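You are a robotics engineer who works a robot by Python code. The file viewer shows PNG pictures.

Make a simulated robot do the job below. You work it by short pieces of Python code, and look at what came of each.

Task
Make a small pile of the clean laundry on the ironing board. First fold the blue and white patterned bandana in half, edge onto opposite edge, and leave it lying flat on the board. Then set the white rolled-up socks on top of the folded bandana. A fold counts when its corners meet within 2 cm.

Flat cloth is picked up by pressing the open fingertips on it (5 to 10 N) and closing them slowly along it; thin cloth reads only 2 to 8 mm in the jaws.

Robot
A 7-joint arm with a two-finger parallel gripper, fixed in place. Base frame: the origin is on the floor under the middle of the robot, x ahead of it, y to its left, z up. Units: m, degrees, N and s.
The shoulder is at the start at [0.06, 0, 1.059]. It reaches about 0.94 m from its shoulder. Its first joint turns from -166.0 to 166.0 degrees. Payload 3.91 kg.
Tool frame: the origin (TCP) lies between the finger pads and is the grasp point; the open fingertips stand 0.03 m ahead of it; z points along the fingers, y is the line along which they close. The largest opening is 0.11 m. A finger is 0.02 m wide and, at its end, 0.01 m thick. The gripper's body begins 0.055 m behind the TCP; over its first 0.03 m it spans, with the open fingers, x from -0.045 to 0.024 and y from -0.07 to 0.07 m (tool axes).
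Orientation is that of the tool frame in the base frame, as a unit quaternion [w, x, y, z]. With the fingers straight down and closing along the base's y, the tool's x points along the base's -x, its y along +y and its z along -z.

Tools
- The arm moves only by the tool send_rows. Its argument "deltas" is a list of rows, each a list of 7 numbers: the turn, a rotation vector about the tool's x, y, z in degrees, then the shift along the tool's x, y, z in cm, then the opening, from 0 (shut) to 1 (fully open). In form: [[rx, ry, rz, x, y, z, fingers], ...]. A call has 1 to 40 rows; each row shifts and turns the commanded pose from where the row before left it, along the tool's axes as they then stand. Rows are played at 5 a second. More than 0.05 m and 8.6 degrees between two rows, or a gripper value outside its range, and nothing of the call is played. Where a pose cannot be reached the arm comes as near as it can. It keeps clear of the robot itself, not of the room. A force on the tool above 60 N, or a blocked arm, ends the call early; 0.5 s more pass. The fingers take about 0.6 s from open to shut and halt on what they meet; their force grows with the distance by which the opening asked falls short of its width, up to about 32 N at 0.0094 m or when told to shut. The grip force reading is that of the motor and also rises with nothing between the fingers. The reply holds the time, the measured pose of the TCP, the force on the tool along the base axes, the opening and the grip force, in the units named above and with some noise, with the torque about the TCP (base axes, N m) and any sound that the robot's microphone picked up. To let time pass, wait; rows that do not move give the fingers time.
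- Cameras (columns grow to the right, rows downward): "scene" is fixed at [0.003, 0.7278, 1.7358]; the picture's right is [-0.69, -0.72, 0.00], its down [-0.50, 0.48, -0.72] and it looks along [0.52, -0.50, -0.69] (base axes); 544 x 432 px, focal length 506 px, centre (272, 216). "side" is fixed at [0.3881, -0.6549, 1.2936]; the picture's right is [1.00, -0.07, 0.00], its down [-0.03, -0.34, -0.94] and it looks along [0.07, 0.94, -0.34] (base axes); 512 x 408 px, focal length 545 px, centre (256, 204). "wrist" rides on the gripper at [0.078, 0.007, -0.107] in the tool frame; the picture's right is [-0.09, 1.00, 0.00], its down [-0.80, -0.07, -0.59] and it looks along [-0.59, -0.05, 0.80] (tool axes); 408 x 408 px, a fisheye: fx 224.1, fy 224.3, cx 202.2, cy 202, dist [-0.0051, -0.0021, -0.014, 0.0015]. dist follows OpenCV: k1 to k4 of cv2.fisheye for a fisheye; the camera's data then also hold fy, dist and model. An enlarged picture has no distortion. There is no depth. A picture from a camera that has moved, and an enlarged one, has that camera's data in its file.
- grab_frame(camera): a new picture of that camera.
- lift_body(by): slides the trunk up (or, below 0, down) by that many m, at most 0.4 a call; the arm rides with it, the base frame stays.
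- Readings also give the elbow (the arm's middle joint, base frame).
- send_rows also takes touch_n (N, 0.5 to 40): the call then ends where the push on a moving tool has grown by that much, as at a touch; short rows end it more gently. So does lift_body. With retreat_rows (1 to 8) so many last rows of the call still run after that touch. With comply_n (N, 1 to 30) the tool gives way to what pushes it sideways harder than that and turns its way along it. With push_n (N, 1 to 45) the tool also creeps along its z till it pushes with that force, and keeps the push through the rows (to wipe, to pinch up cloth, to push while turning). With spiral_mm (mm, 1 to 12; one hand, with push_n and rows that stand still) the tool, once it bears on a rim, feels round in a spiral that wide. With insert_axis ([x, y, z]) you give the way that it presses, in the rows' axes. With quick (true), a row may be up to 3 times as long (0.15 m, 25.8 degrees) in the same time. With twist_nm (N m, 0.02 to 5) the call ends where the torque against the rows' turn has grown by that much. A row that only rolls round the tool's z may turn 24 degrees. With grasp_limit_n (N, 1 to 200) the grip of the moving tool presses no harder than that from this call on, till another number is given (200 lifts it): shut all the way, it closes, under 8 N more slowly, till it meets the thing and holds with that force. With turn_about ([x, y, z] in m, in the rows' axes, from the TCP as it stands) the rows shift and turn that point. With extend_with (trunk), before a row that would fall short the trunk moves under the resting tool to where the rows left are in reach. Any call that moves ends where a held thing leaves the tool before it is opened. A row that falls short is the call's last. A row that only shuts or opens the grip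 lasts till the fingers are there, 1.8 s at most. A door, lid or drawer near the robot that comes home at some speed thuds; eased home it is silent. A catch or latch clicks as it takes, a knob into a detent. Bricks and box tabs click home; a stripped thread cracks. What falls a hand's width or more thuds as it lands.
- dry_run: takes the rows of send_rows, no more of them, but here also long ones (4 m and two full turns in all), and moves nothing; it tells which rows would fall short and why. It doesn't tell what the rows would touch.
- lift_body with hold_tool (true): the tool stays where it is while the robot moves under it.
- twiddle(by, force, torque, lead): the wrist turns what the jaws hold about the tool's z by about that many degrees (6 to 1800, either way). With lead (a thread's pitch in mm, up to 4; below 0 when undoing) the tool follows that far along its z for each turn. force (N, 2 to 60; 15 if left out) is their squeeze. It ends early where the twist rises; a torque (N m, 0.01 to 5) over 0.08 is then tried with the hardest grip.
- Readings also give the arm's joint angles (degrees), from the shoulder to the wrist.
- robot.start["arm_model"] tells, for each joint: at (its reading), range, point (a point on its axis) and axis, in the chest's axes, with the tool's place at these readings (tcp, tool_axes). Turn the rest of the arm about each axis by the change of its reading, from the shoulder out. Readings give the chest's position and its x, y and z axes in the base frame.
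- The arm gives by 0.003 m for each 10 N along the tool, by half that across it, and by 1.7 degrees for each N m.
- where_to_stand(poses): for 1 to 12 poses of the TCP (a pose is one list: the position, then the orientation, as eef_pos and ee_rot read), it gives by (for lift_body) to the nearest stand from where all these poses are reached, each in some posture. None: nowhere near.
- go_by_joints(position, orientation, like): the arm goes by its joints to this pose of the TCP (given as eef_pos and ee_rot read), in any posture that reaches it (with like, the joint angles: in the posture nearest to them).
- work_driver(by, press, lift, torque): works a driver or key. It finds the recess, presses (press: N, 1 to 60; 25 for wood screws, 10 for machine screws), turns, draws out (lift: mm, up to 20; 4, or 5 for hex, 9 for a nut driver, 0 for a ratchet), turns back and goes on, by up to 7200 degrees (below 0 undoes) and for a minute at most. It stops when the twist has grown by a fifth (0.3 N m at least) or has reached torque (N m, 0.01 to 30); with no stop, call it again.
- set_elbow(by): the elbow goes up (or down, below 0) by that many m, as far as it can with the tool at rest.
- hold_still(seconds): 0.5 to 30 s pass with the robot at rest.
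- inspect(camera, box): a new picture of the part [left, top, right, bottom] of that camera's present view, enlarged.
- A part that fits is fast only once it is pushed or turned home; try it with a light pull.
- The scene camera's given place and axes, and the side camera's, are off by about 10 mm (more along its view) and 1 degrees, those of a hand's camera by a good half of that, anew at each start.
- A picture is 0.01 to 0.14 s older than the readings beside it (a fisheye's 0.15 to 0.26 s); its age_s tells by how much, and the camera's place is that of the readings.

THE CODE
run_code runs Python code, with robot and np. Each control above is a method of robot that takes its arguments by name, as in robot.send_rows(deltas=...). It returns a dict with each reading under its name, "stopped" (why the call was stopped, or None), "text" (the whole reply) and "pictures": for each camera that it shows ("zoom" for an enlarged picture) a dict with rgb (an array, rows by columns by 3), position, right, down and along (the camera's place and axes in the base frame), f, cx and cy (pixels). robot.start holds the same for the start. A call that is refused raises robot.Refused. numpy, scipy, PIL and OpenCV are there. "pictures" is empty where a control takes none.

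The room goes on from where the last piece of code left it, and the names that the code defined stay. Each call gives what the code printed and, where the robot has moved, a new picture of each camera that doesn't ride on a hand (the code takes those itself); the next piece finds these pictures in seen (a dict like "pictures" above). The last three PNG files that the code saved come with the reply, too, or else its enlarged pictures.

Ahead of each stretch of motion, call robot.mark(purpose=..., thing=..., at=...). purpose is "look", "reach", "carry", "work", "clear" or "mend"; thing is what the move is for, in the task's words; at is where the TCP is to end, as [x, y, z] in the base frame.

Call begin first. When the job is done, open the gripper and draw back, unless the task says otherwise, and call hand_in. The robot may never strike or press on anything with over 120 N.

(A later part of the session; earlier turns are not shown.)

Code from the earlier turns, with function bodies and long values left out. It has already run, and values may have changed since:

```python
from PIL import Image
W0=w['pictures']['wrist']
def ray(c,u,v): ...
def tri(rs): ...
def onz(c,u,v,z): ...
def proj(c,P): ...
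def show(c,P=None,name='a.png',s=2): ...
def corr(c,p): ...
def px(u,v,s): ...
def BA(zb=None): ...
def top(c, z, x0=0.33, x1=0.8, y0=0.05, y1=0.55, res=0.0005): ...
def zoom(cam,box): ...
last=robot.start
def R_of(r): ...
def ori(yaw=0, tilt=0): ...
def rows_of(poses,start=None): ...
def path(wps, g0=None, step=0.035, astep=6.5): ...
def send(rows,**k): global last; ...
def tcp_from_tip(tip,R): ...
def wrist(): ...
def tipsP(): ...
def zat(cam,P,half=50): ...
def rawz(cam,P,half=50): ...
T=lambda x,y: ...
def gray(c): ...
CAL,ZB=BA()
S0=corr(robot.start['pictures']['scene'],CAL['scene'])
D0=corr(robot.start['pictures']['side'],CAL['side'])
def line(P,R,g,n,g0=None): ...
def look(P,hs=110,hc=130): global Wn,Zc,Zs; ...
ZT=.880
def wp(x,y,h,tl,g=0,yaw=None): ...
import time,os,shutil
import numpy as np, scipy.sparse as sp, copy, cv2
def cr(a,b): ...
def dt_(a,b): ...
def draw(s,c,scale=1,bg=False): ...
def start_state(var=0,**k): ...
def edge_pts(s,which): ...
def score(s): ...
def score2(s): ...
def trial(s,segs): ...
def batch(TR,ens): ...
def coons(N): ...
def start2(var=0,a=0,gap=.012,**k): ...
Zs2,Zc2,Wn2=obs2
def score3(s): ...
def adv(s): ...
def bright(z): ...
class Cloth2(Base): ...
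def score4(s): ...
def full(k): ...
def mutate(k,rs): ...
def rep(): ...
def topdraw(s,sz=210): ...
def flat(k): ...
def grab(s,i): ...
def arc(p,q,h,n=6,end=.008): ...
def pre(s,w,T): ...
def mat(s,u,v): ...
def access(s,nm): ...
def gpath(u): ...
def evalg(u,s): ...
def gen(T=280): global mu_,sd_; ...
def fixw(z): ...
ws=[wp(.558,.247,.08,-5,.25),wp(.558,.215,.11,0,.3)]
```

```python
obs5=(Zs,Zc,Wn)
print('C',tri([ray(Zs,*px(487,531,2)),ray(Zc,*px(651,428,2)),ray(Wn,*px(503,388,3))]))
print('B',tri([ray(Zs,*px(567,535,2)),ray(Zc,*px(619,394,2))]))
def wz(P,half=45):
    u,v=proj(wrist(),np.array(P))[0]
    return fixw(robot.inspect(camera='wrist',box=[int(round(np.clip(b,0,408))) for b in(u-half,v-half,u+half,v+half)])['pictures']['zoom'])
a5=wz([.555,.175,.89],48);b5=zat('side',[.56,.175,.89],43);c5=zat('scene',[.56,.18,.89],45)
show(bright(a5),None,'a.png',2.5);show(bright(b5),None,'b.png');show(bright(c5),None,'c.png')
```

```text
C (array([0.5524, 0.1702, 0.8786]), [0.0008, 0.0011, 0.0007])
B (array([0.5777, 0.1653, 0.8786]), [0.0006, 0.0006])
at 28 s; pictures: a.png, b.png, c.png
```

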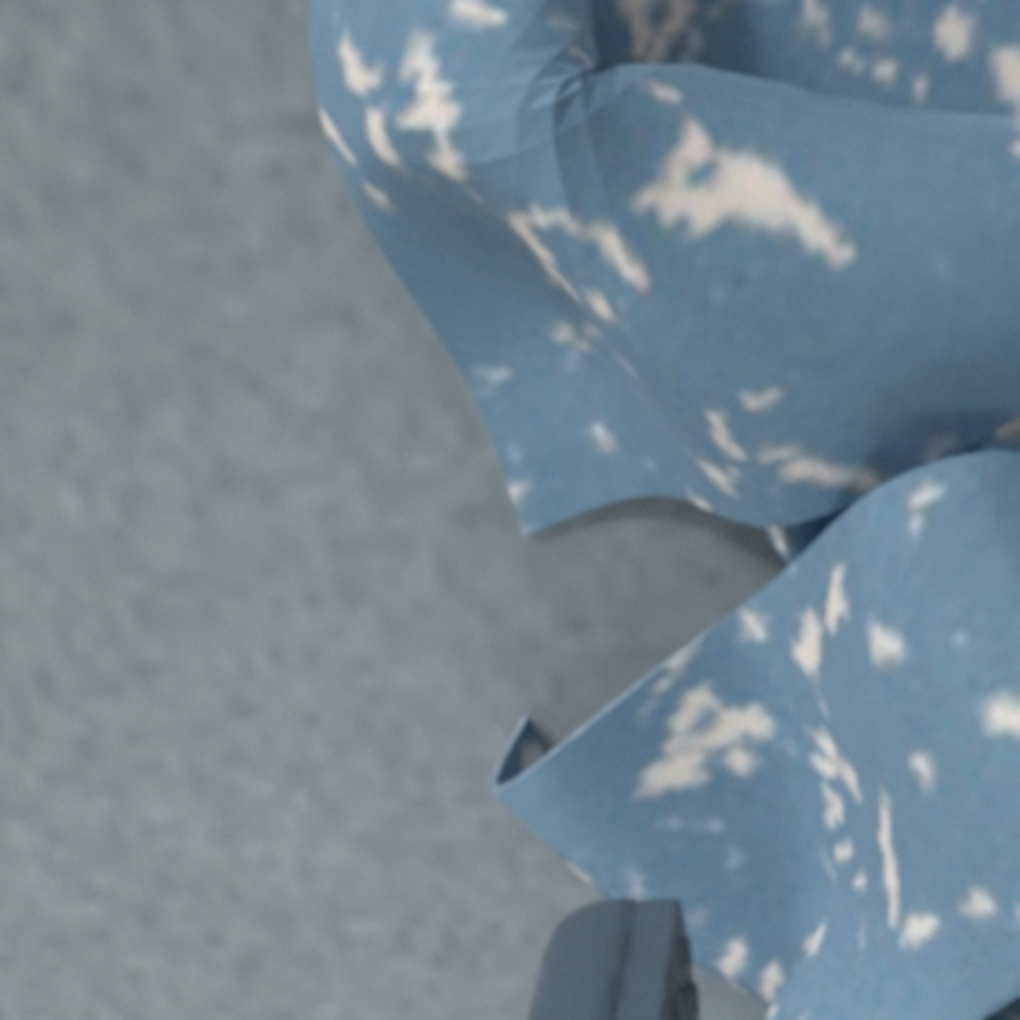

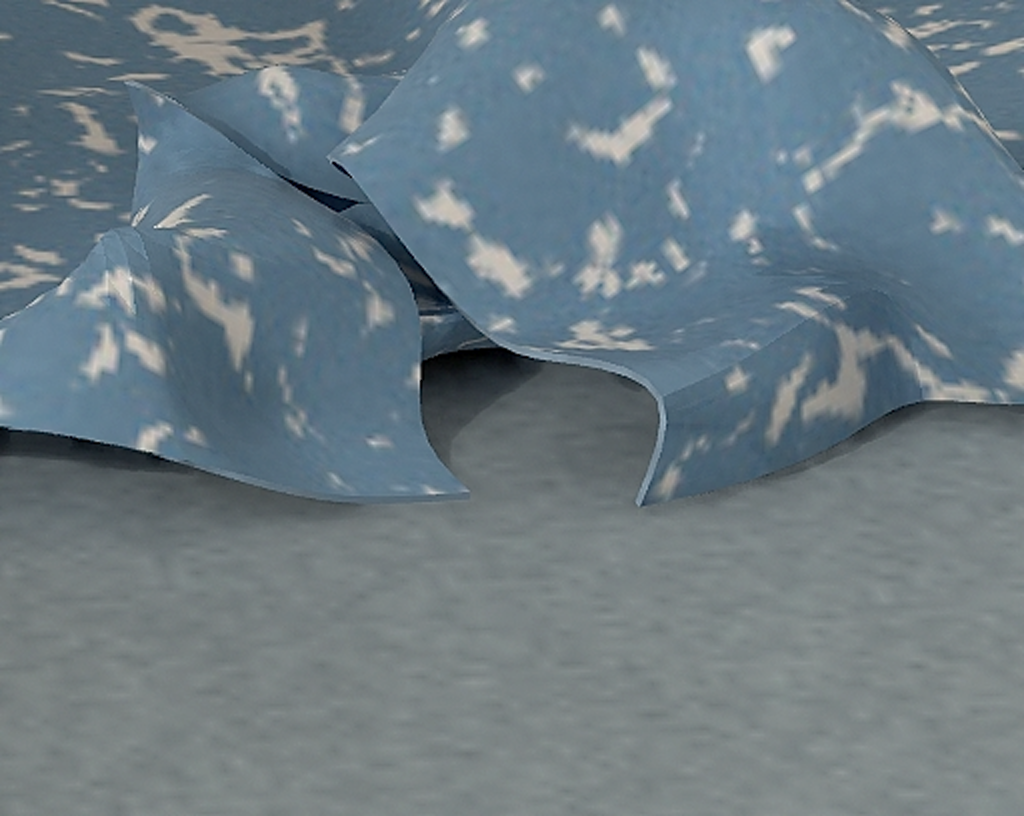

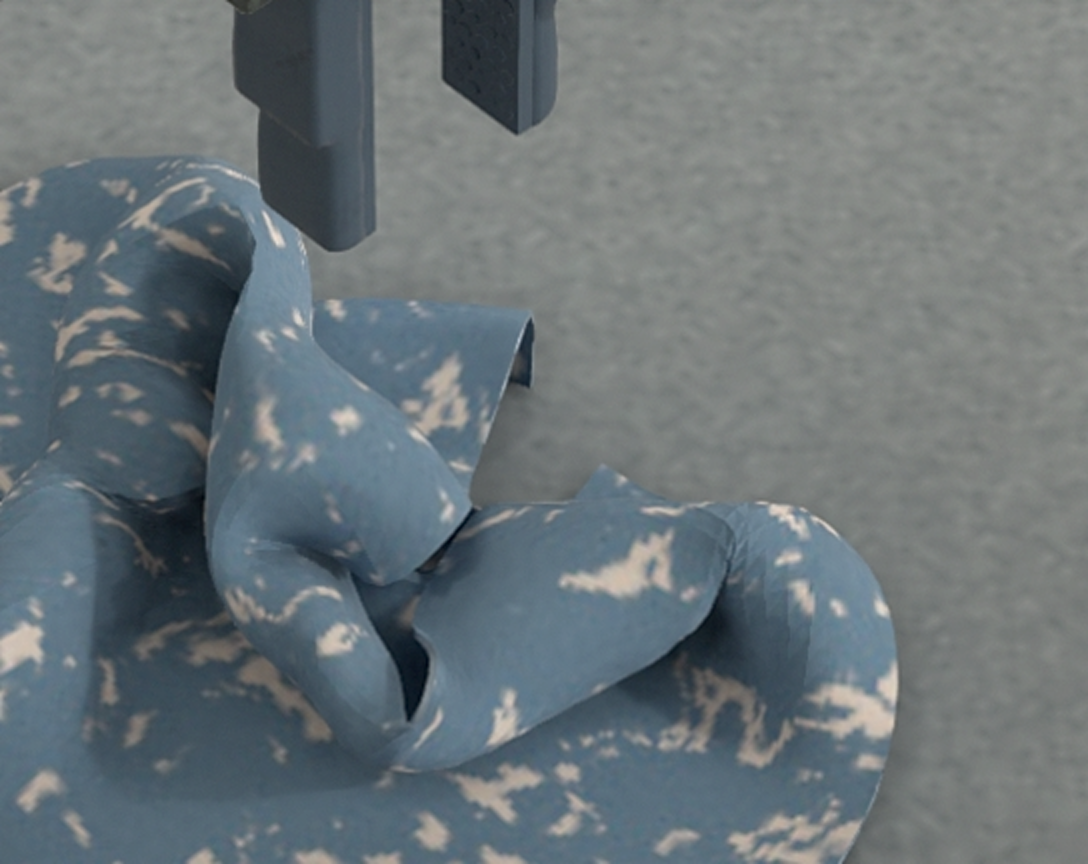

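```python
p,d=ray(D0,374,95);Pk=p+d*(.795-p[0])/d[0];print(Pk,proj(Wn,Pk),proj(corr(W0,CAL['wrist']),Pk))
p,d=ray(S0,513,26);Pk2=p+d*(.795-p[0])/d[0];print(Pk2,proj(Wn,Pk2),proj(Wn2,Pk2))
k1=zat('side',Pk,43);k2=zat('scene',Pk2+[0,.05,-.04],28)
show(bright(k1),None,'a.png',1);show(bright(k2),None,'b.png',1)
show(Wn2,[p+d*(x-p[0])/d[0] for x in(.76,.78,.80,.82)],'c.png',6);Image.open('c.png').crop((0,0,700,700)).save('c.png')
```

```text
[0.795  0.7339 1.0429] [[447.204  275.5843]] [[431.4625 248.4683]]
[ 0.795  -1.3608  0.8965] [[-62.1475 243.4241]] [[ 72.8352 130.2119]]
at 28 s; pictures: a.png, b.png, c.png
```

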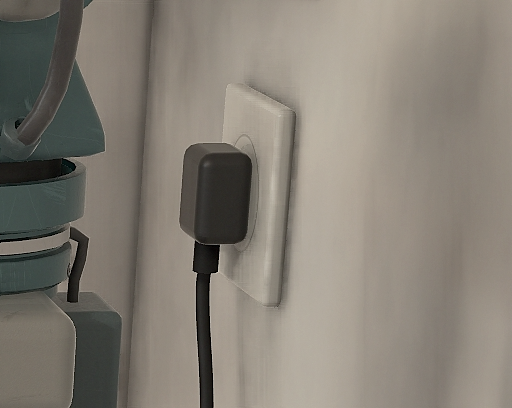

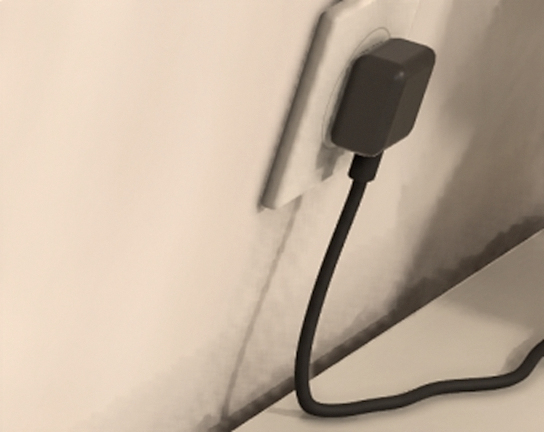

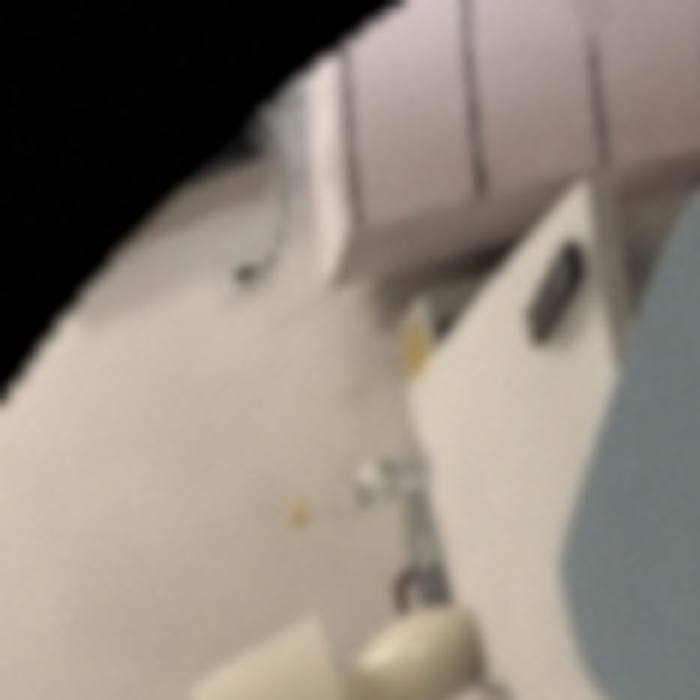

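```python
print('skirting foot',onz(S0,425,226,0),onz(S0,465,189,0))
def guided(s,tg,k=1.5):
    N=s.N;ids=np.array([{'C':0,'D':N-1,'B':N*(N-1),'A':N*N-1}[n] for n in tg]);P=np.array(list(tg.values()))
    def g(x):
        f=np.zeros_like(x);f[ids]=k*(P-x[ids]);return f
    s.guide=g
def heap(k):
    s=start2(**k)
    guided(s,dict(C=[.554,.144,.012],B=[.577,.148,.031],A=[.747,.374,0],D=[.4415,.3865,0]),3)
    s.move([(.574,.181,.117,-12)],.6);s.wait(.2)
    guided(s,dict(C=[.552,.165,0],B=[.578,.16,0],A=[.747,.374,0],D=[.4415,.3865,0]),3)
    s.move([(.572,.186,.095,-14),(.558,.212,.067,-15),(.557,.252,.04,-8)],1.3);s.release(.4);s.guide=None;s.wait(.2);return s
KS2=[dict(var=0,a=0,gap=.005,N=N,Lg=Lg,ks=ks,K0=K0,mu=mu,muc=muc,alt=2,dih=d) for N,Lg,ks,K0,mu,muc,d in
 [(15,.013,60,150,.7,1.,True),(15,.016,30,150,.9,1.,True),(15,.012,150,150,1.,1.,True),(13,.014,40,150,.8,.8,True),(15,.016,50,120,.8,1.,False),(15,.011,15,150,.6,.9,True)]]
t0=time.time();heaps=[heap(k) for k in KS2];print(time.time()-t0)
Image.fromarray(np.hstack([np.vstack([cv2.resize(c['rgb'],(272,216)) for c in obs5[:2]])]+[np.vstack([draw(s,c,.8) for c in obs5[:2]]) for s in heaps])).save('c.png')
def ids_(s): N=s.N;return {'C':0,'D':N-1,'B':N*(N-1),'A':N*N-1}
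def frame(s):
    c=s.corners();ex=c['A']-c['D'];ex[2]=0;ex/=np.linalg.norm(ex);return c,ex,np.array([-ex[1],ex[0],0])
def pull(s,nm,to,h=.04):
    i=ids_(s)[nm];grab(s,i);p=s.x[i].copy();to=np.array(to)
    s.move([(*(p[:2]*.75+to*.25),h,0),(*(p[:2]*.3+to*.7),h,0),(*to,.012,0)],1.5)
def foldto(s,nm,h):
    i=ids_(s)[nm];j=ids_(s)[{'C':'D','B':'A'}[nm]];grab(s,i);w=arc(s.x[i].copy(),s.x[j].copy(),h);s.move(w[:4],1.4);w=arc(s.x[j]*[1,0,0]+[0,s.x[j][1]-.3,0],s.x[j].copy(),h);s.move(w[4:],.8);s.release(.3)
def err(s): c=s.corners();return (int(1000*np.linalg.norm(c['C']-c['D'])),int(1000*np.linalg.norm(c['A']-c['B'])),int(1000*s.x[:,2].max()))
for plan,fn in (('P1','a.png'),('P2','b.png')):
    cols=[]
    for s in heaps:
        s=s.copy();col=[]
        if plan=='P2': pull(s,'B',(.73,.06));s.release(.2)
        col.append(topdraw(s));pull(s,'C',(.40,.065));col.append(topdraw(s));foldto(s,'C',.135);col.append(topdraw(s))
        if plan=='P1': pull(s,'B',(.66,.15),.02)
        foldto(s,'B',.115);col.append(topdraw(s));cols.append(np.vstack(col));print(plan,err(s))
    Image.fromarray(np.hstack(cols)).save(fn)
```

```text
skirting foot [ 0.7775 -1.0359  0.    ] [ 0.7915 -1.4262  0.    ]
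19.64479088783264
P1 (119, 97, 40)
P1 (91, 14, 31)
P1 (209, 95, 54)
P1 (53, 7, 36)
P1 (59, 26, 32)
P1 (20, 26, 27)
P2 (56, 39, 36)
P2 (9, 36, 21)
P2 (29, 60, 57)
P2 (39, 11, 26)
P2 (33, 10, 28)
P2 (42, 45, 28)
at 28 s; pictures: c.png, a.png, b.png
```

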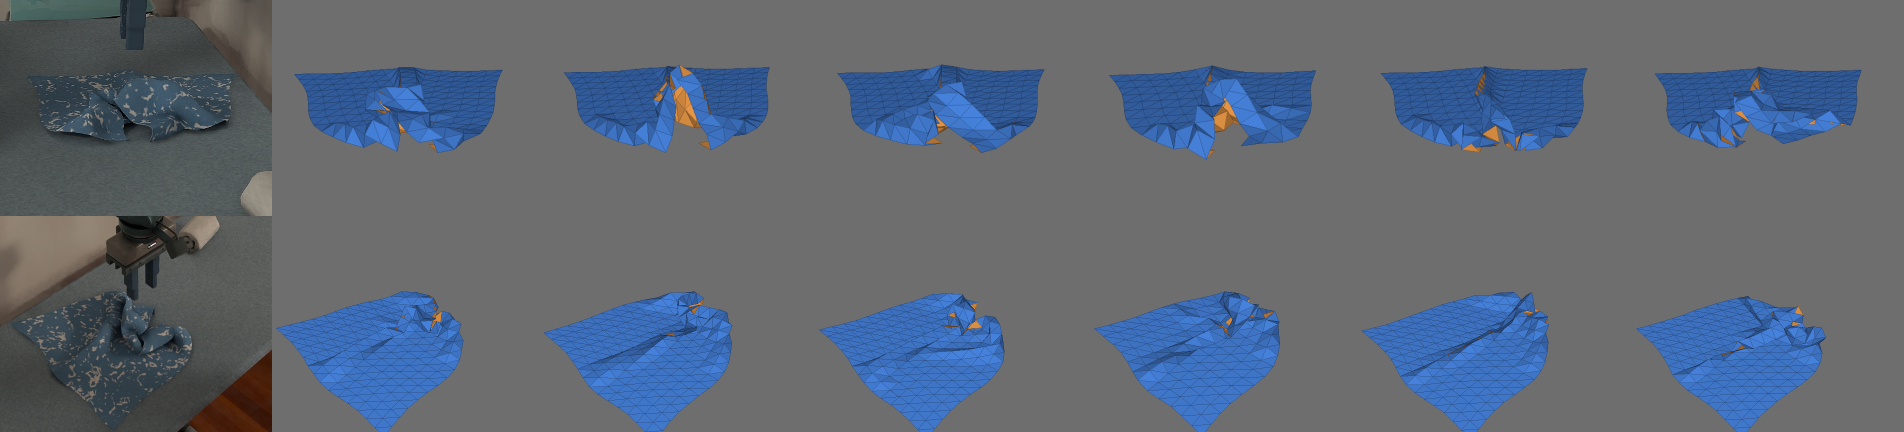

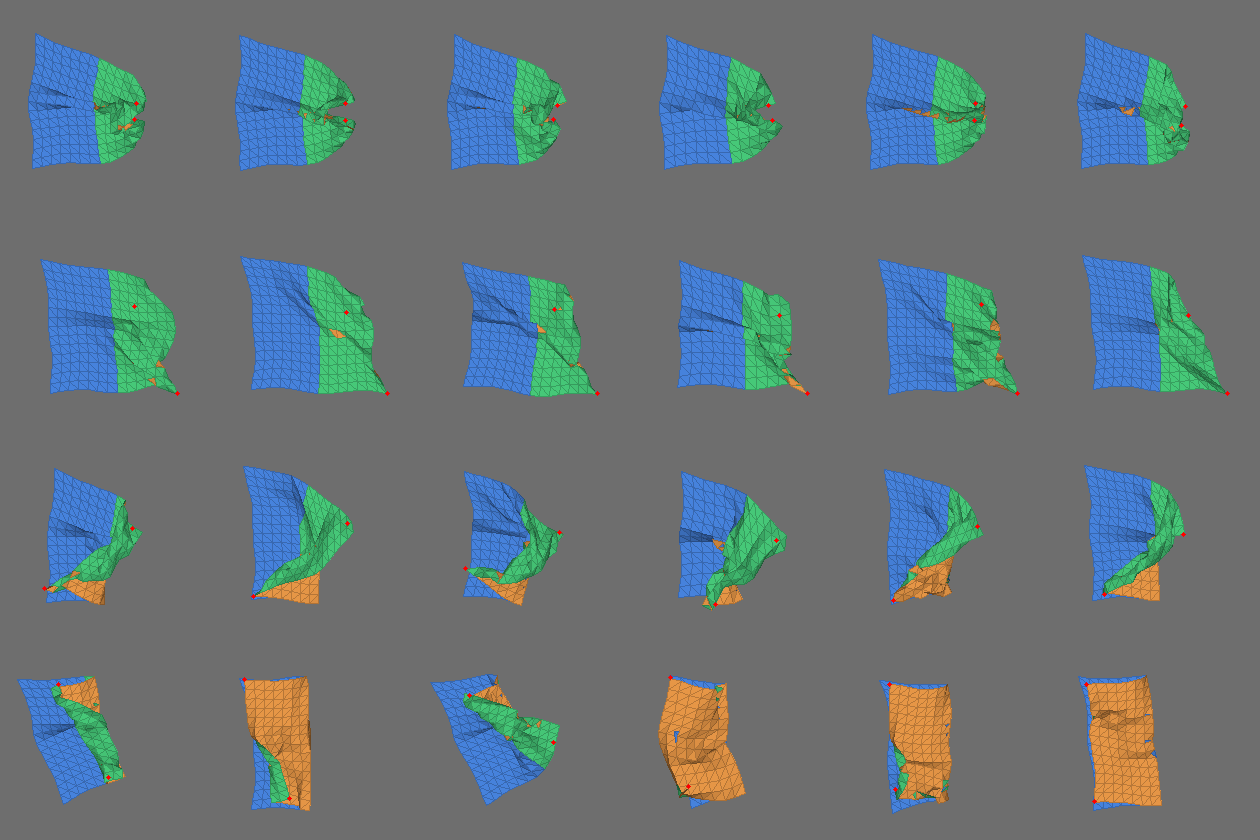

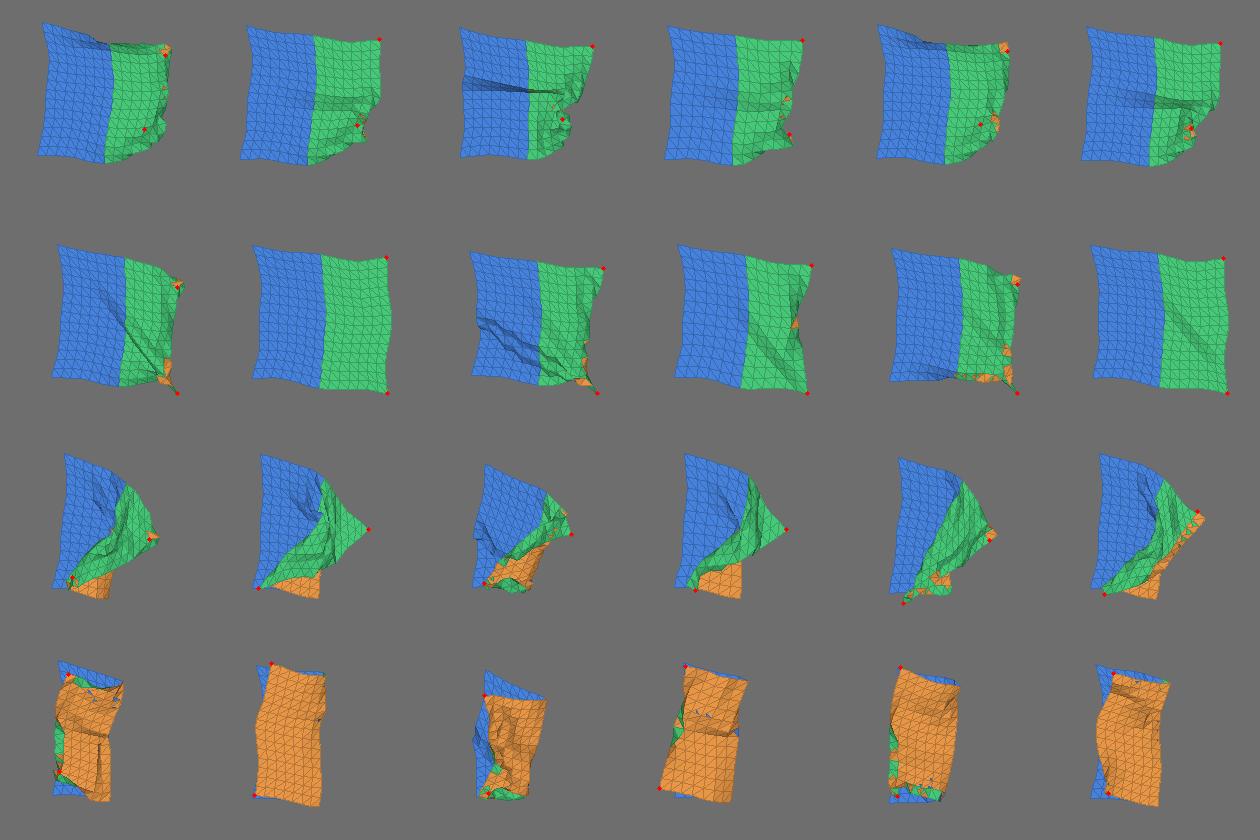

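```python
for a,b in [((527,535),(470,496)),((493,376),(335,481)),((602,437),(378,441)),((335,135),(152,438)),((375,195),(194,436)),((575,335),(295,420)),((715,475),(378,305)),((700,502),(413,375)),((497,783),(662,398)),((752,625),(500,323)),((705,745),(600,335))]:
    print(tri([ray(a5,*px(*a,2.5)),ray(b5,*px(*b,2))]))
def fp(c,yaw,w,z):
    R=ori(yaw);return [np.r_[c,z]+R.apply([sx*.0105,sy,0]) for sy in(-w/2-.01,-w/2,w/2,w/2+.01) for sx in(-1,1)]
P=fp([.529,.173],97,.036,ZB)
show(bright(a5),P,'a.png',2.5);show(bright(b5),P,'b.png')
```

```text
(array([0.5542, 0.171 , 0.8784]), [0.0005, 0.0005])
(array([0.5344, 0.1713, 0.8814]), [0.0006, 0.0006])
(array([0.5425, 0.1829, 0.8819]), [0.0005, 0.0005])
(array([0.5062, 0.1624, 0.8937]), [0.0007, 0.0007])
(array([0.5125, 0.1649, 0.8926]), [0.0006, 0.0006])
(array([0.53  , 0.1824, 0.886 ]), [0.0005, 0.0005])
(array([0.5441, 0.1972, 0.8972]), [0.0002, 0.0002])
(array([0.5495, 0.194 , 0.8872]), [0.0006, 0.0006])
(array([0.5795, 0.1646, 0.8961]), [0.0003, 0.0003])
(array([0.563 , 0.1987, 0.893 ]), [0.0004, 0.0004])
(array([0.5768, 0.191 , 0.8943]), [0.0007, 0.0007])
at 28 s; pictures: a.png, b.png
```

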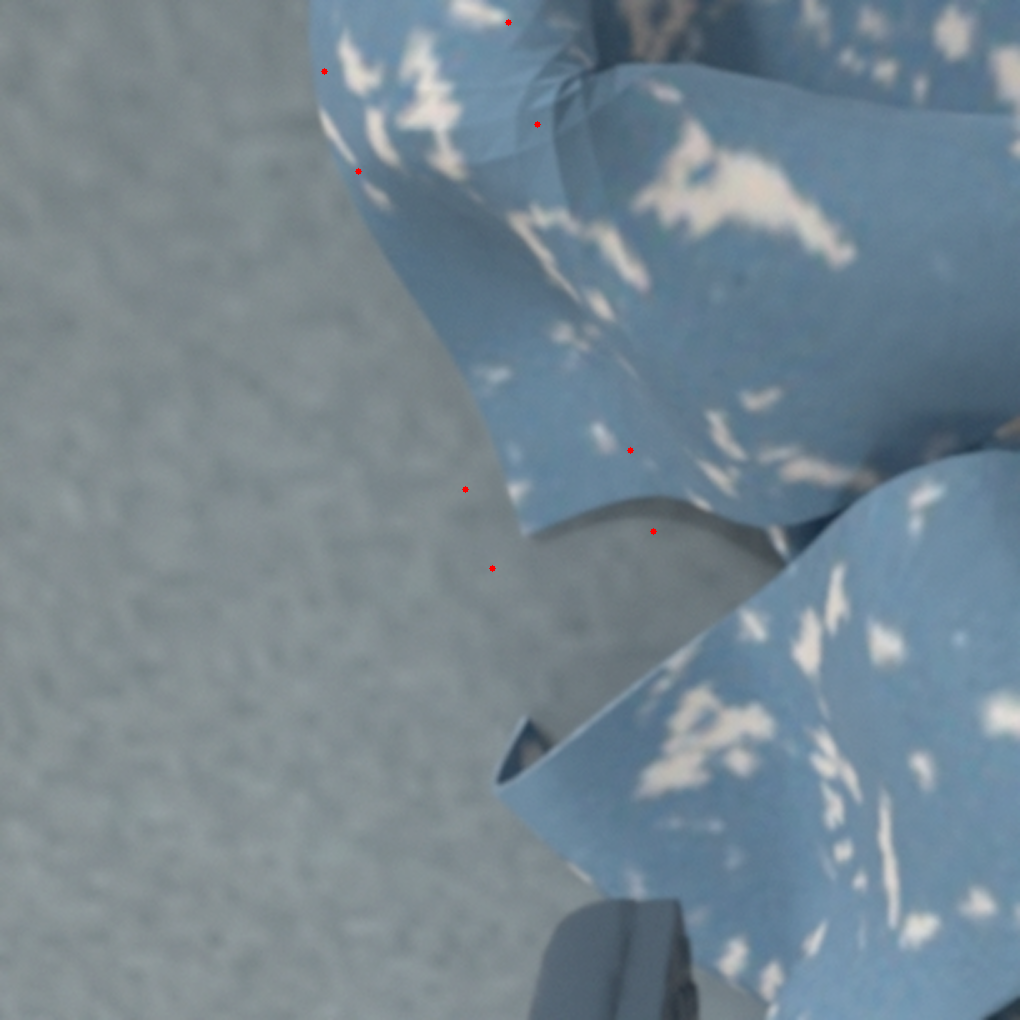

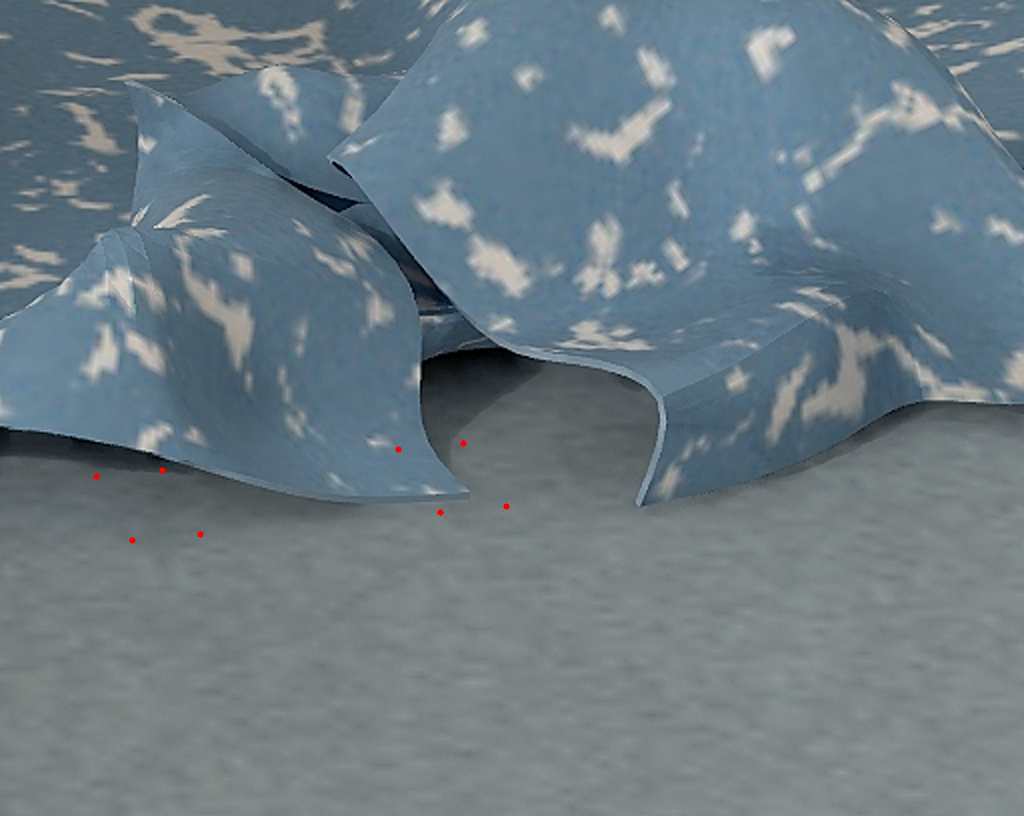

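```python
def pinch_at(x,y,yaw,w,via=(),purpose='reach',R=None,h0=.012):
    g=w/.11;R=ori(yaw) if R is None else R
    robot.mark(purpose=purpose,thing='blue and white patterned bandana',at=[float(v) for v in tcp_from_tip([x,y,ZT],R)])
    ws=list(via)+[(tcp_from_tip([x,y,ZT+.045],R),R,g),(tcp_from_tip([x,y,ZT+h0],R),R,g)]
    r=rows_of(path(ws,step=.025,astep=7.5));t=robot.dry_run(deltas=r)['text']
    assert 'every row' in t,t
    send(r)
def press_close(x,y,R,w,n=9):
    g=w/.11
    ps=line(tcp_from_tip([x,y,ZT+.006],R),R,g,2)+[(tcp_from_tip([x,y,ZT+.006-.002*k],R),R,g) for k in range(1,7)]
    send(rows_of(ps),touch_n=3);assert last['stopped']
    send([[0,0,0,0,0,0,g]]*2+[[0,0,0,0,0,0,float(a)] for a in np.linspace(g,0,n+1)[1:]]+[[0,0,0,0,0,0,0]],push_n=7)
pinch_at(.529,.175,100,.036)
press_close(.529,.175,ori(100),.036,8)
look([.55,.19,ZB+.02],55,70)
```

```text
{'stopped': None, 'clock': 31.7, 'eef_pos': [0.53, 0.1747, 0.9233], 'ee_rot': [0.0, 0.765, -0.644, 0.0], 'force': [0.2, -1.1, 0.8], 'wrist_torque': [0.02, 0.0, 0.0], 'grip_width': 0.0351, 'finger_force': 0.1}
{'stopped': "stopped in row 5: the force on the tool changed by as much as was asked; the commanded pose now lies on the row's line, as far along as the tool got", 'clock': 33.2, 'eef_pos': [0.5276, 0.1746, 0.9137], 'ee_rot': [0.0, 0.764, -0.645, 0.0], 'force': [0.1, 0.5, -0.3], 'wrist_torque': [0.0, 0.03, 0.0], 'grip_width': 0.0351, 'finger_force': 0.1}
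{'stopped': None, 'clock': 37.2, 'eef_pos': [0.5288, 0.1759, 0.911], 'ee_rot': [0.001, 0.765, -0.644, 0.001], 'force': [-1.4, -0.4, 7.3], 'wrist_torque': [-0.01, 0.06, 0.03], 'grip_width': 0.0, 'finger_force': 25.0}
at 37 s; pictures: scene, side, a.png, b.png, c.png
```

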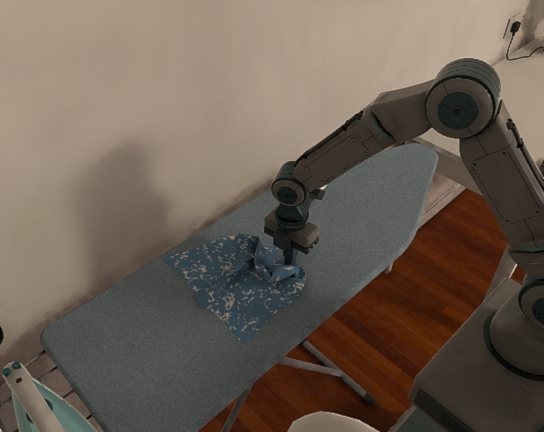

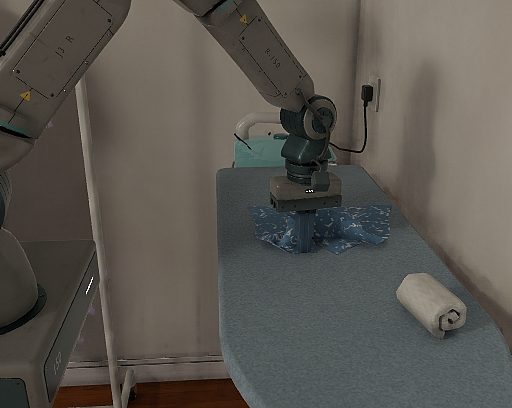

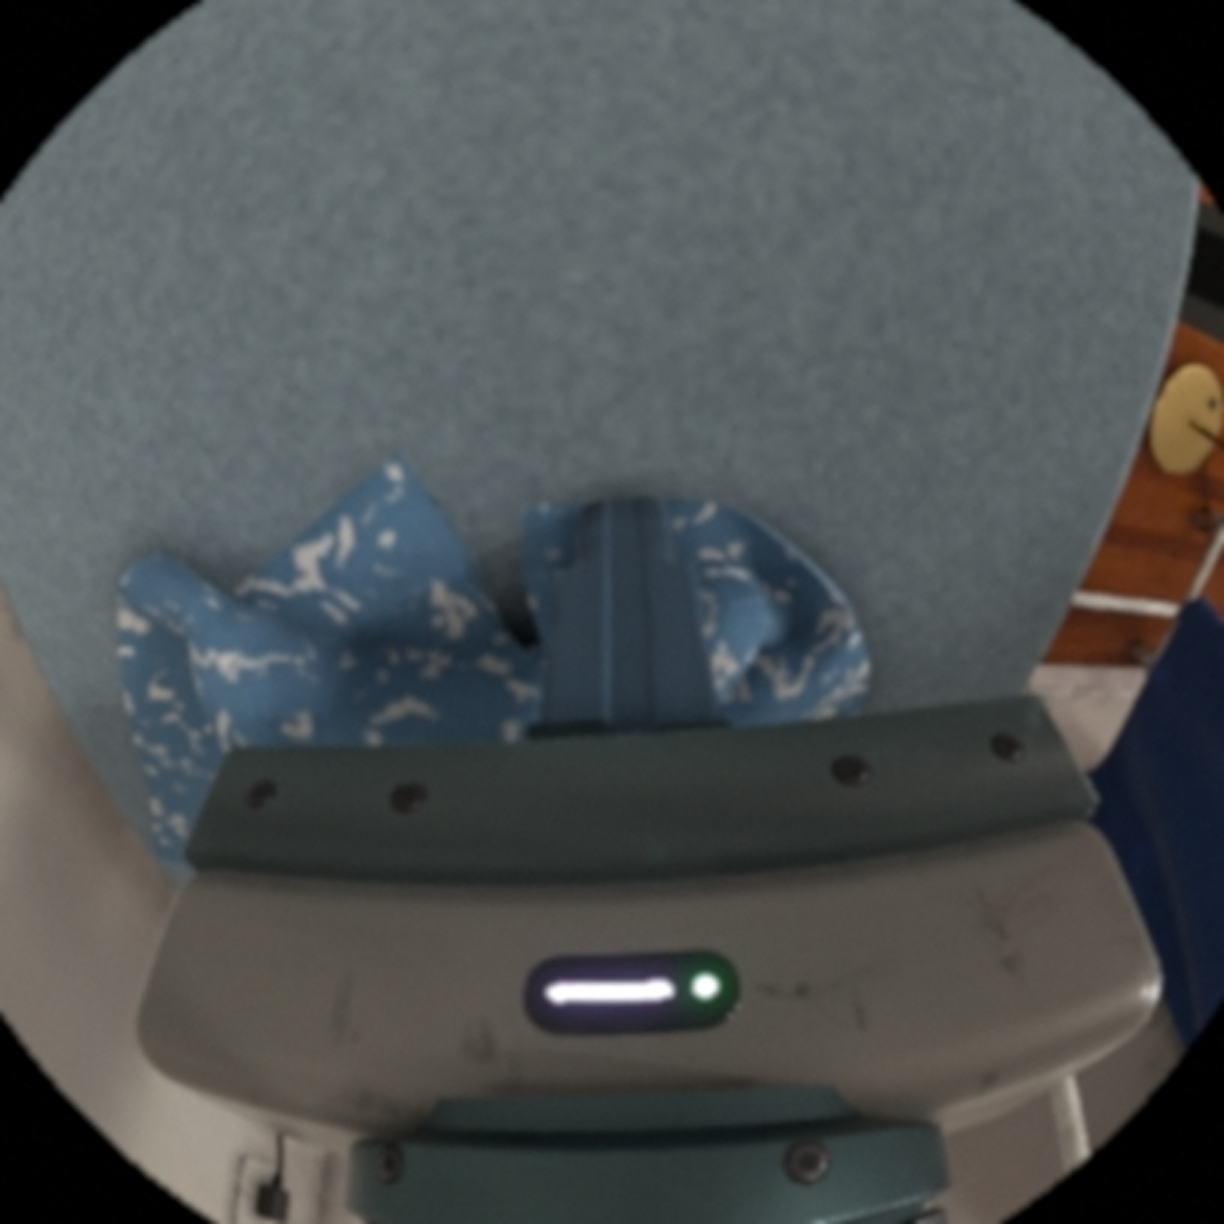

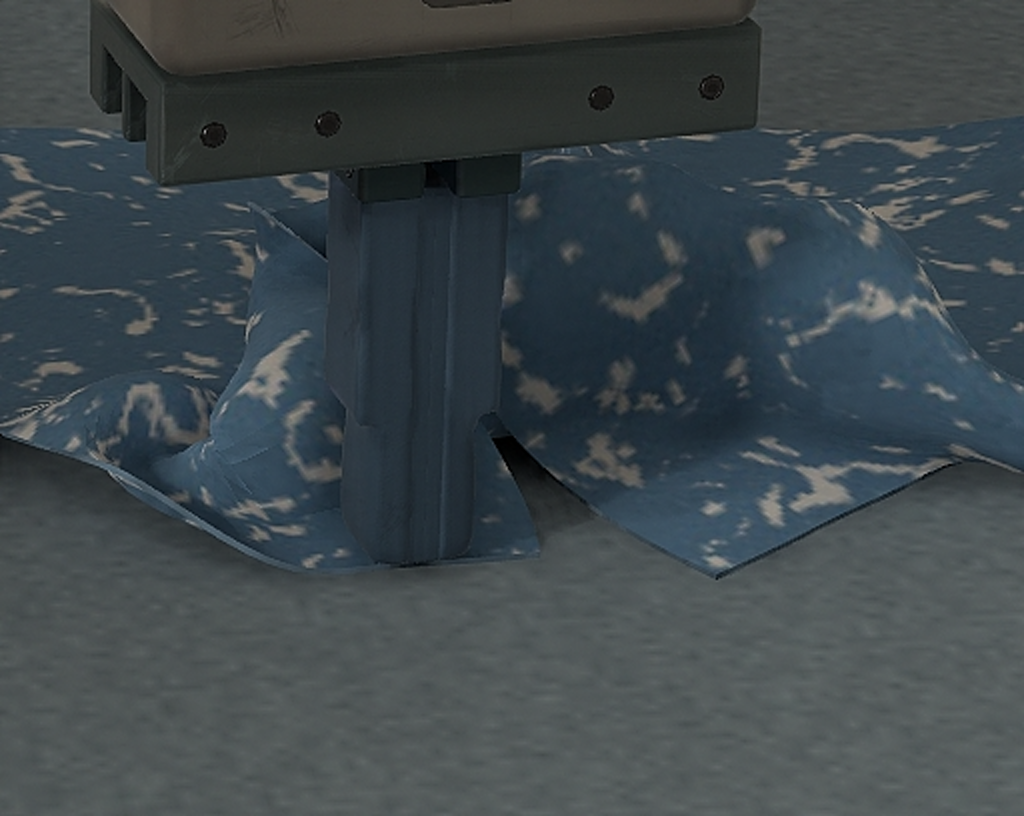

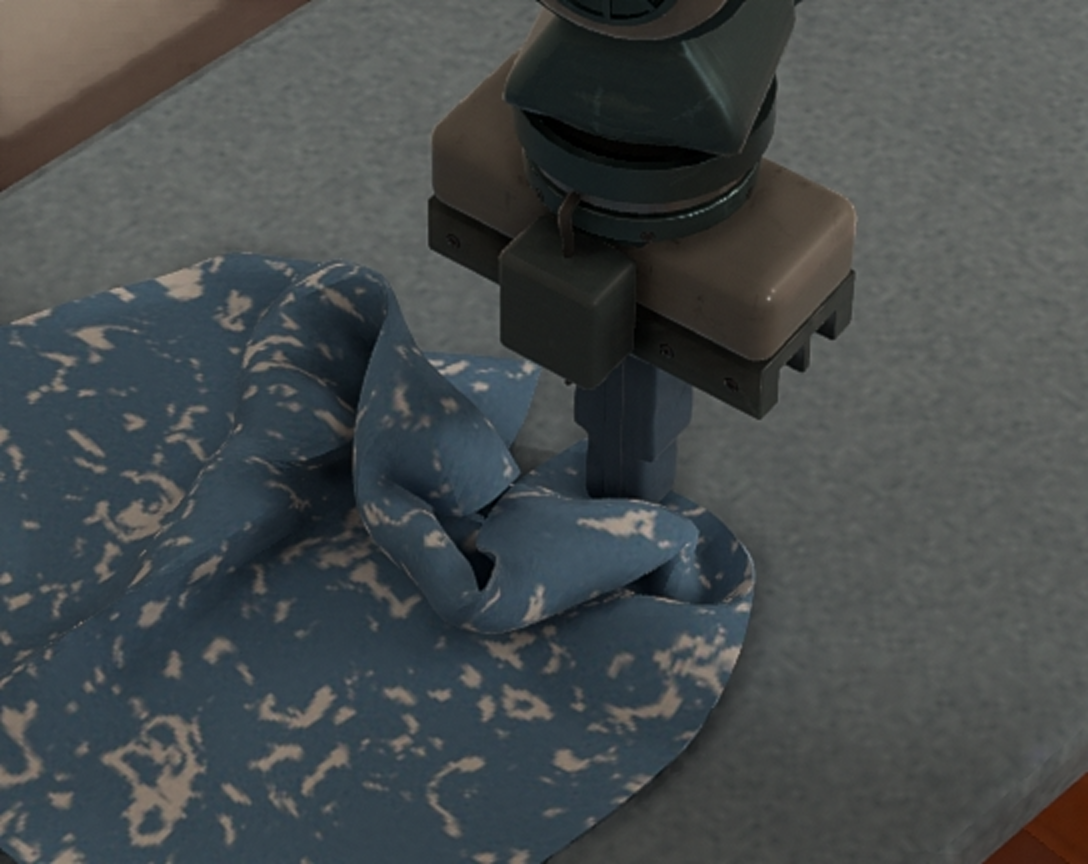

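```python
print('C',tri([ray(Zs,*px(540,554,2)),ray(Wn,*px(525,503,3))]),onz(Zs,*px(540,554,2),ZB),onz(Wn,*px(525,503,3),ZB))
print('edge',onz(Zs,*px(320,569,2),ZB+.001),onz(Zs,*px(518,485,2),ZB+.001),tri([ray(Zs,*px(312,560,2)),ray(Wn,*px(705,513,3))]))
print('B',tri([ray(Zs,*px(717,577,2)),ray(Wn,*px(393,457,3))]))
print('lift',tri([ray(Zs,*px(150,497,2)),ray(Wn,*px(820,578,3))]))
print(np.array(tipsP()))
print('socket',tri([ray(Wn,*px(270,1197,3)),ray(k1,218,195)]))
```

```text
C (array([0.5525, 0.1679, 0.8794]), [0.0002, 0.0002]) [0.5524 0.1685 0.8791] [0.5528 0.1681 0.8791]
edge [0.5107 0.1635 0.8801] [0.5531 0.1956 0.8801] (array([0.5101, 0.1667, 0.8802]), [0.0004, 0.0004])
B (array([0.5838, 0.1579, 0.8787]), [0.0005, 0.0005])
lift (array([0.481 , 0.1765, 0.8892]), [0.0004, 0.0004])
[[0.537  0.1874 0.881 ]
 [0.5404 0.1677 0.881 ]
 [0.5271 0.1857 0.881 ]
 [0.5305 0.166  0.881 ]
 [0.5271 0.1857 0.881 ]
 [0.5305 0.166  0.881 ]
 [0.5172 0.184  0.881 ]
 [0.5207 0.1643 0.881 ]]
socket (array([0.7827, 0.7478, 1.0441]), [0.001, 0.001])
at 37 s; pictures: none, as the robot has not moved
```

```python
Rg=ori(93,-2.5);w=.058;g=w/.11
robot.mark(purpose='mend',thing='blue and white patterned bandana',at=[float(v) for v in tcp_from_tip([.5265,.175,ZT],Rg)])
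ps=[(tcp_from_tip([.528,.1755,ZT+h],Rq),Rq,gg) for h,Rq,gg in((.008,ori(100),0),(.018,ori(98,-1),.2),(.025,ori(95,-2),.45),(.025,Rg,g),(.02,Rg,g),(.014,Rg,g))]
send(rows_of(ps));print(np.array(tipsP()))
look([.55,.19,ZB+.02],55,70)
```

```text
{'stopped': None, 'clock': 38.9, 'eef_pos': [0.529, 0.1765, 0.9222], 'ee_rot': [0.014, 0.726, -0.687, -0.018], 'force': [-0.2, -0.2, -0.6], 'wrist_torque': [0.05, 0.0, -0.02], 'grip_width': 0.0585, 'finger_force': 0.0}
[[0.5662 0.1888 0.8905]
 [0.5673 0.1688 0.8904]
 [0.5563 0.1882 0.891 ]
 [0.5574 0.1683 0.8908]
 [0.4979 0.185  0.8936]
 [0.499  0.165  0.8935]
 [0.4879 0.1844 0.8941]
 [0.489  0.1645 0.8939]]
at 39 s; pictures: scene, side, a.png, b.png, c.png
```

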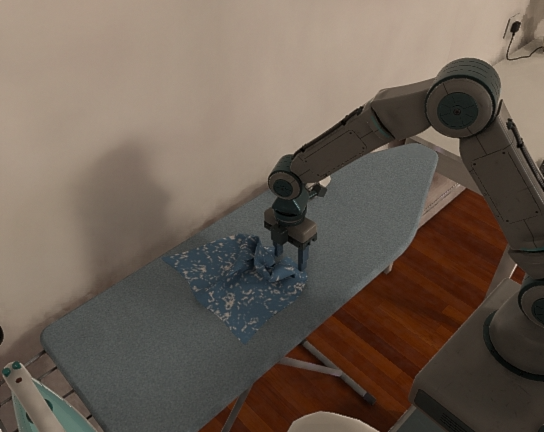

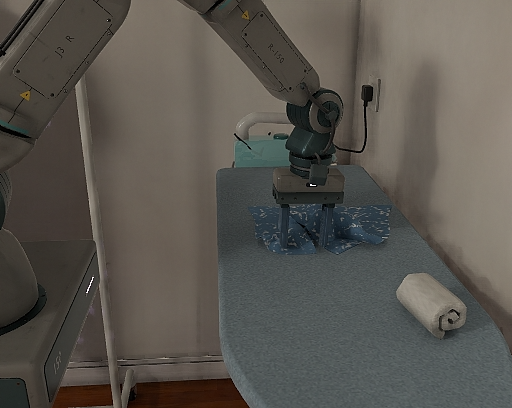

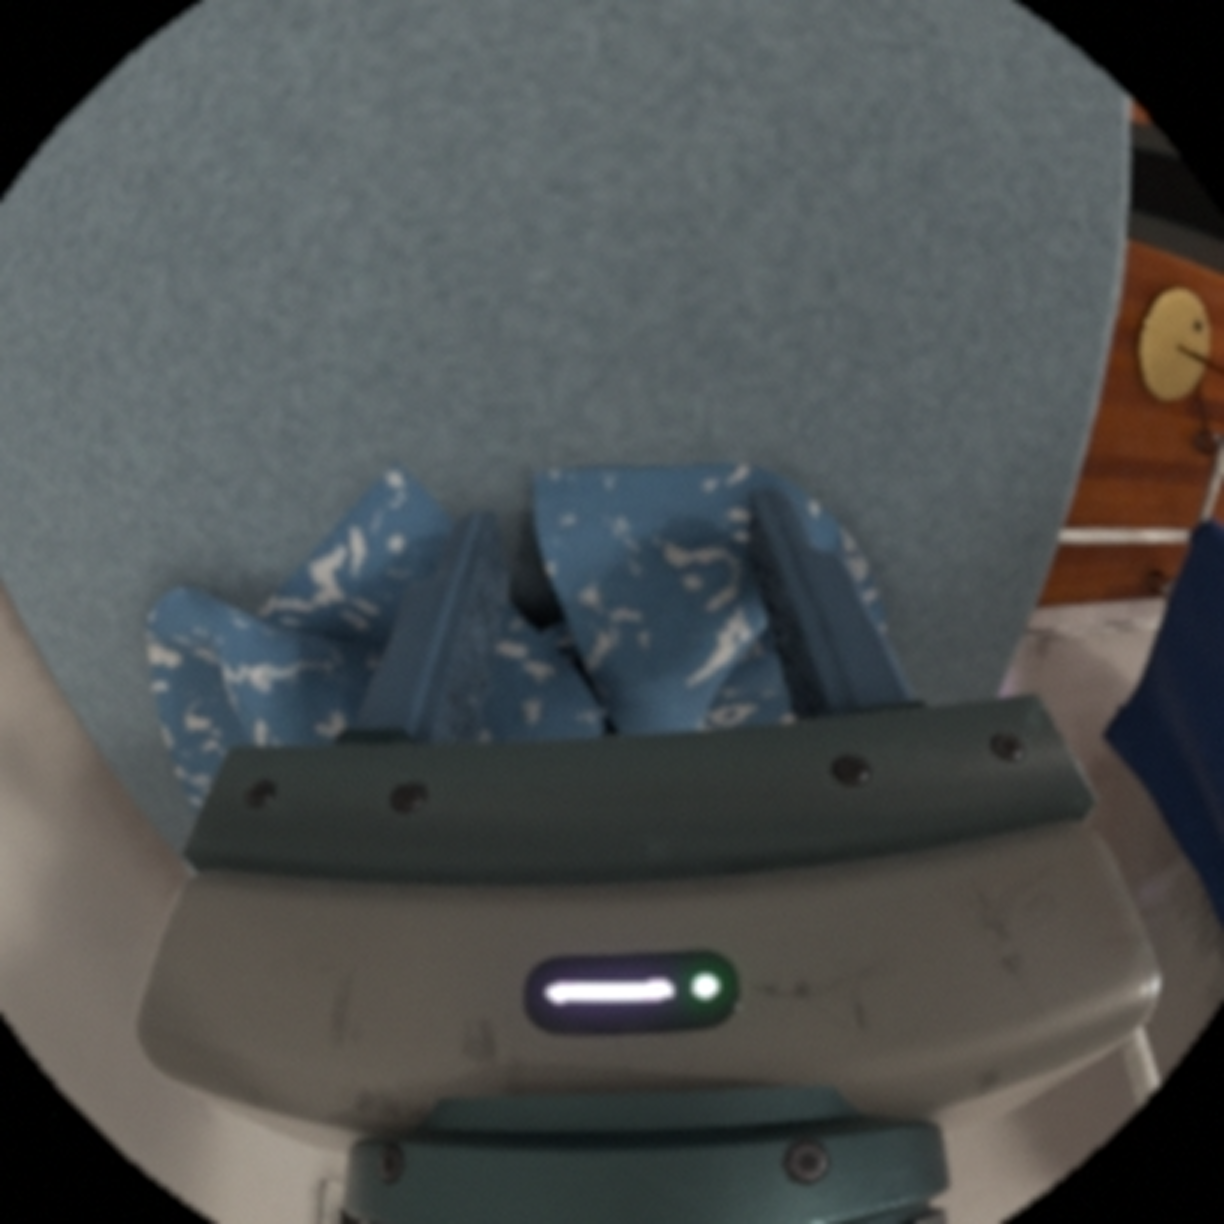

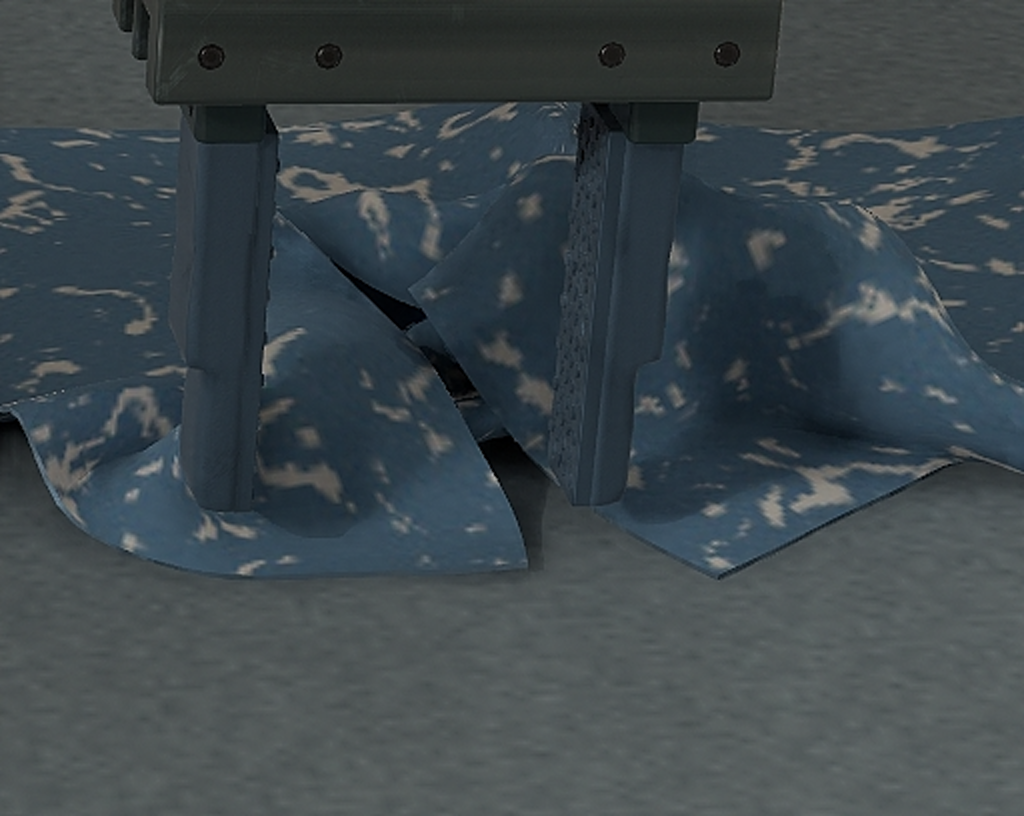

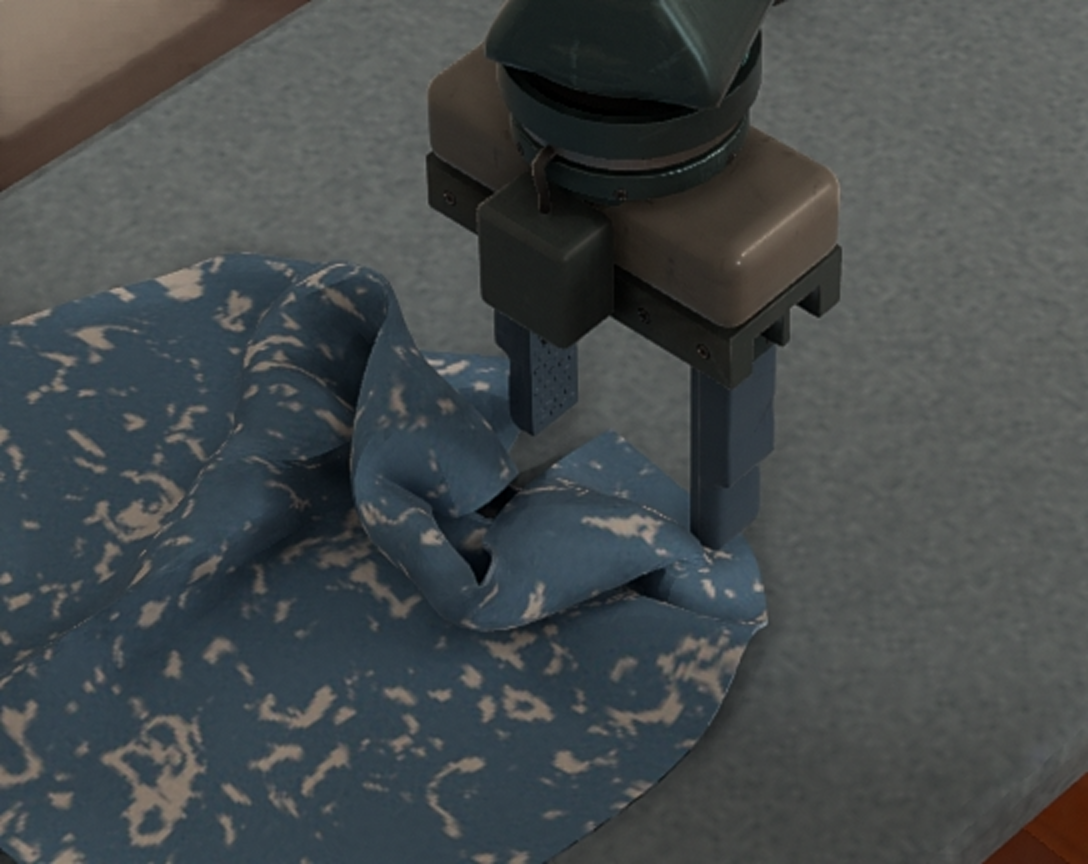

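```python
Ct=tri([ray(Zs,*px(527,569,2)),ray(Wn,*px(535,472,3)),ray(Zc,*px(615,431,2))]);print(Ct)
cx,cy=Ct[0][0]+.003-.029,Ct[0][1]+.007
robot.mark(purpose='mend',thing='blue and white patterned bandana',at=[float(v) for v in tcp_from_tip([cx,cy,ZT],Rg)])
press_close(cx,cy,Rg,.058,12)
look([.55,.19,ZB+.02],55,70)
```

```text
(array([0.5481, 0.1625, 0.8799]), [0.0009, 0.001, 0.0006])
{'stopped': "stopped in row 6: the force on the tool changed by as much as was asked; the commanded pose now lies on the row's line, as far along as the tool got", 'clock': 40.5, 'eef_pos': [0.5225, 0.1691, 0.9105], 'ee_rot': [0.015, 0.726, -0.687, -0.013], 'force': [-0.4, 0.2, 0.1], 'wrist_torque': [0.02, -0.04, 0.02], 'grip_width': 0.0585, 'finger_force': 0.1}
{'stopped': None, 'clock': 45.1, 'eef_pos': [0.5225, 0.1669, 0.9105], 'ee_rot': [0.017, 0.726, -0.688, -0.015], 'force': [-0.1, 1.5, 8.2], 'wrist_torque': [0.06, 0.08, -0.01], 'grip_width': 0.0029, 'finger_force': 32.0}
at 45 s; pictures: scene, side, a.png, b.png, c.png
```

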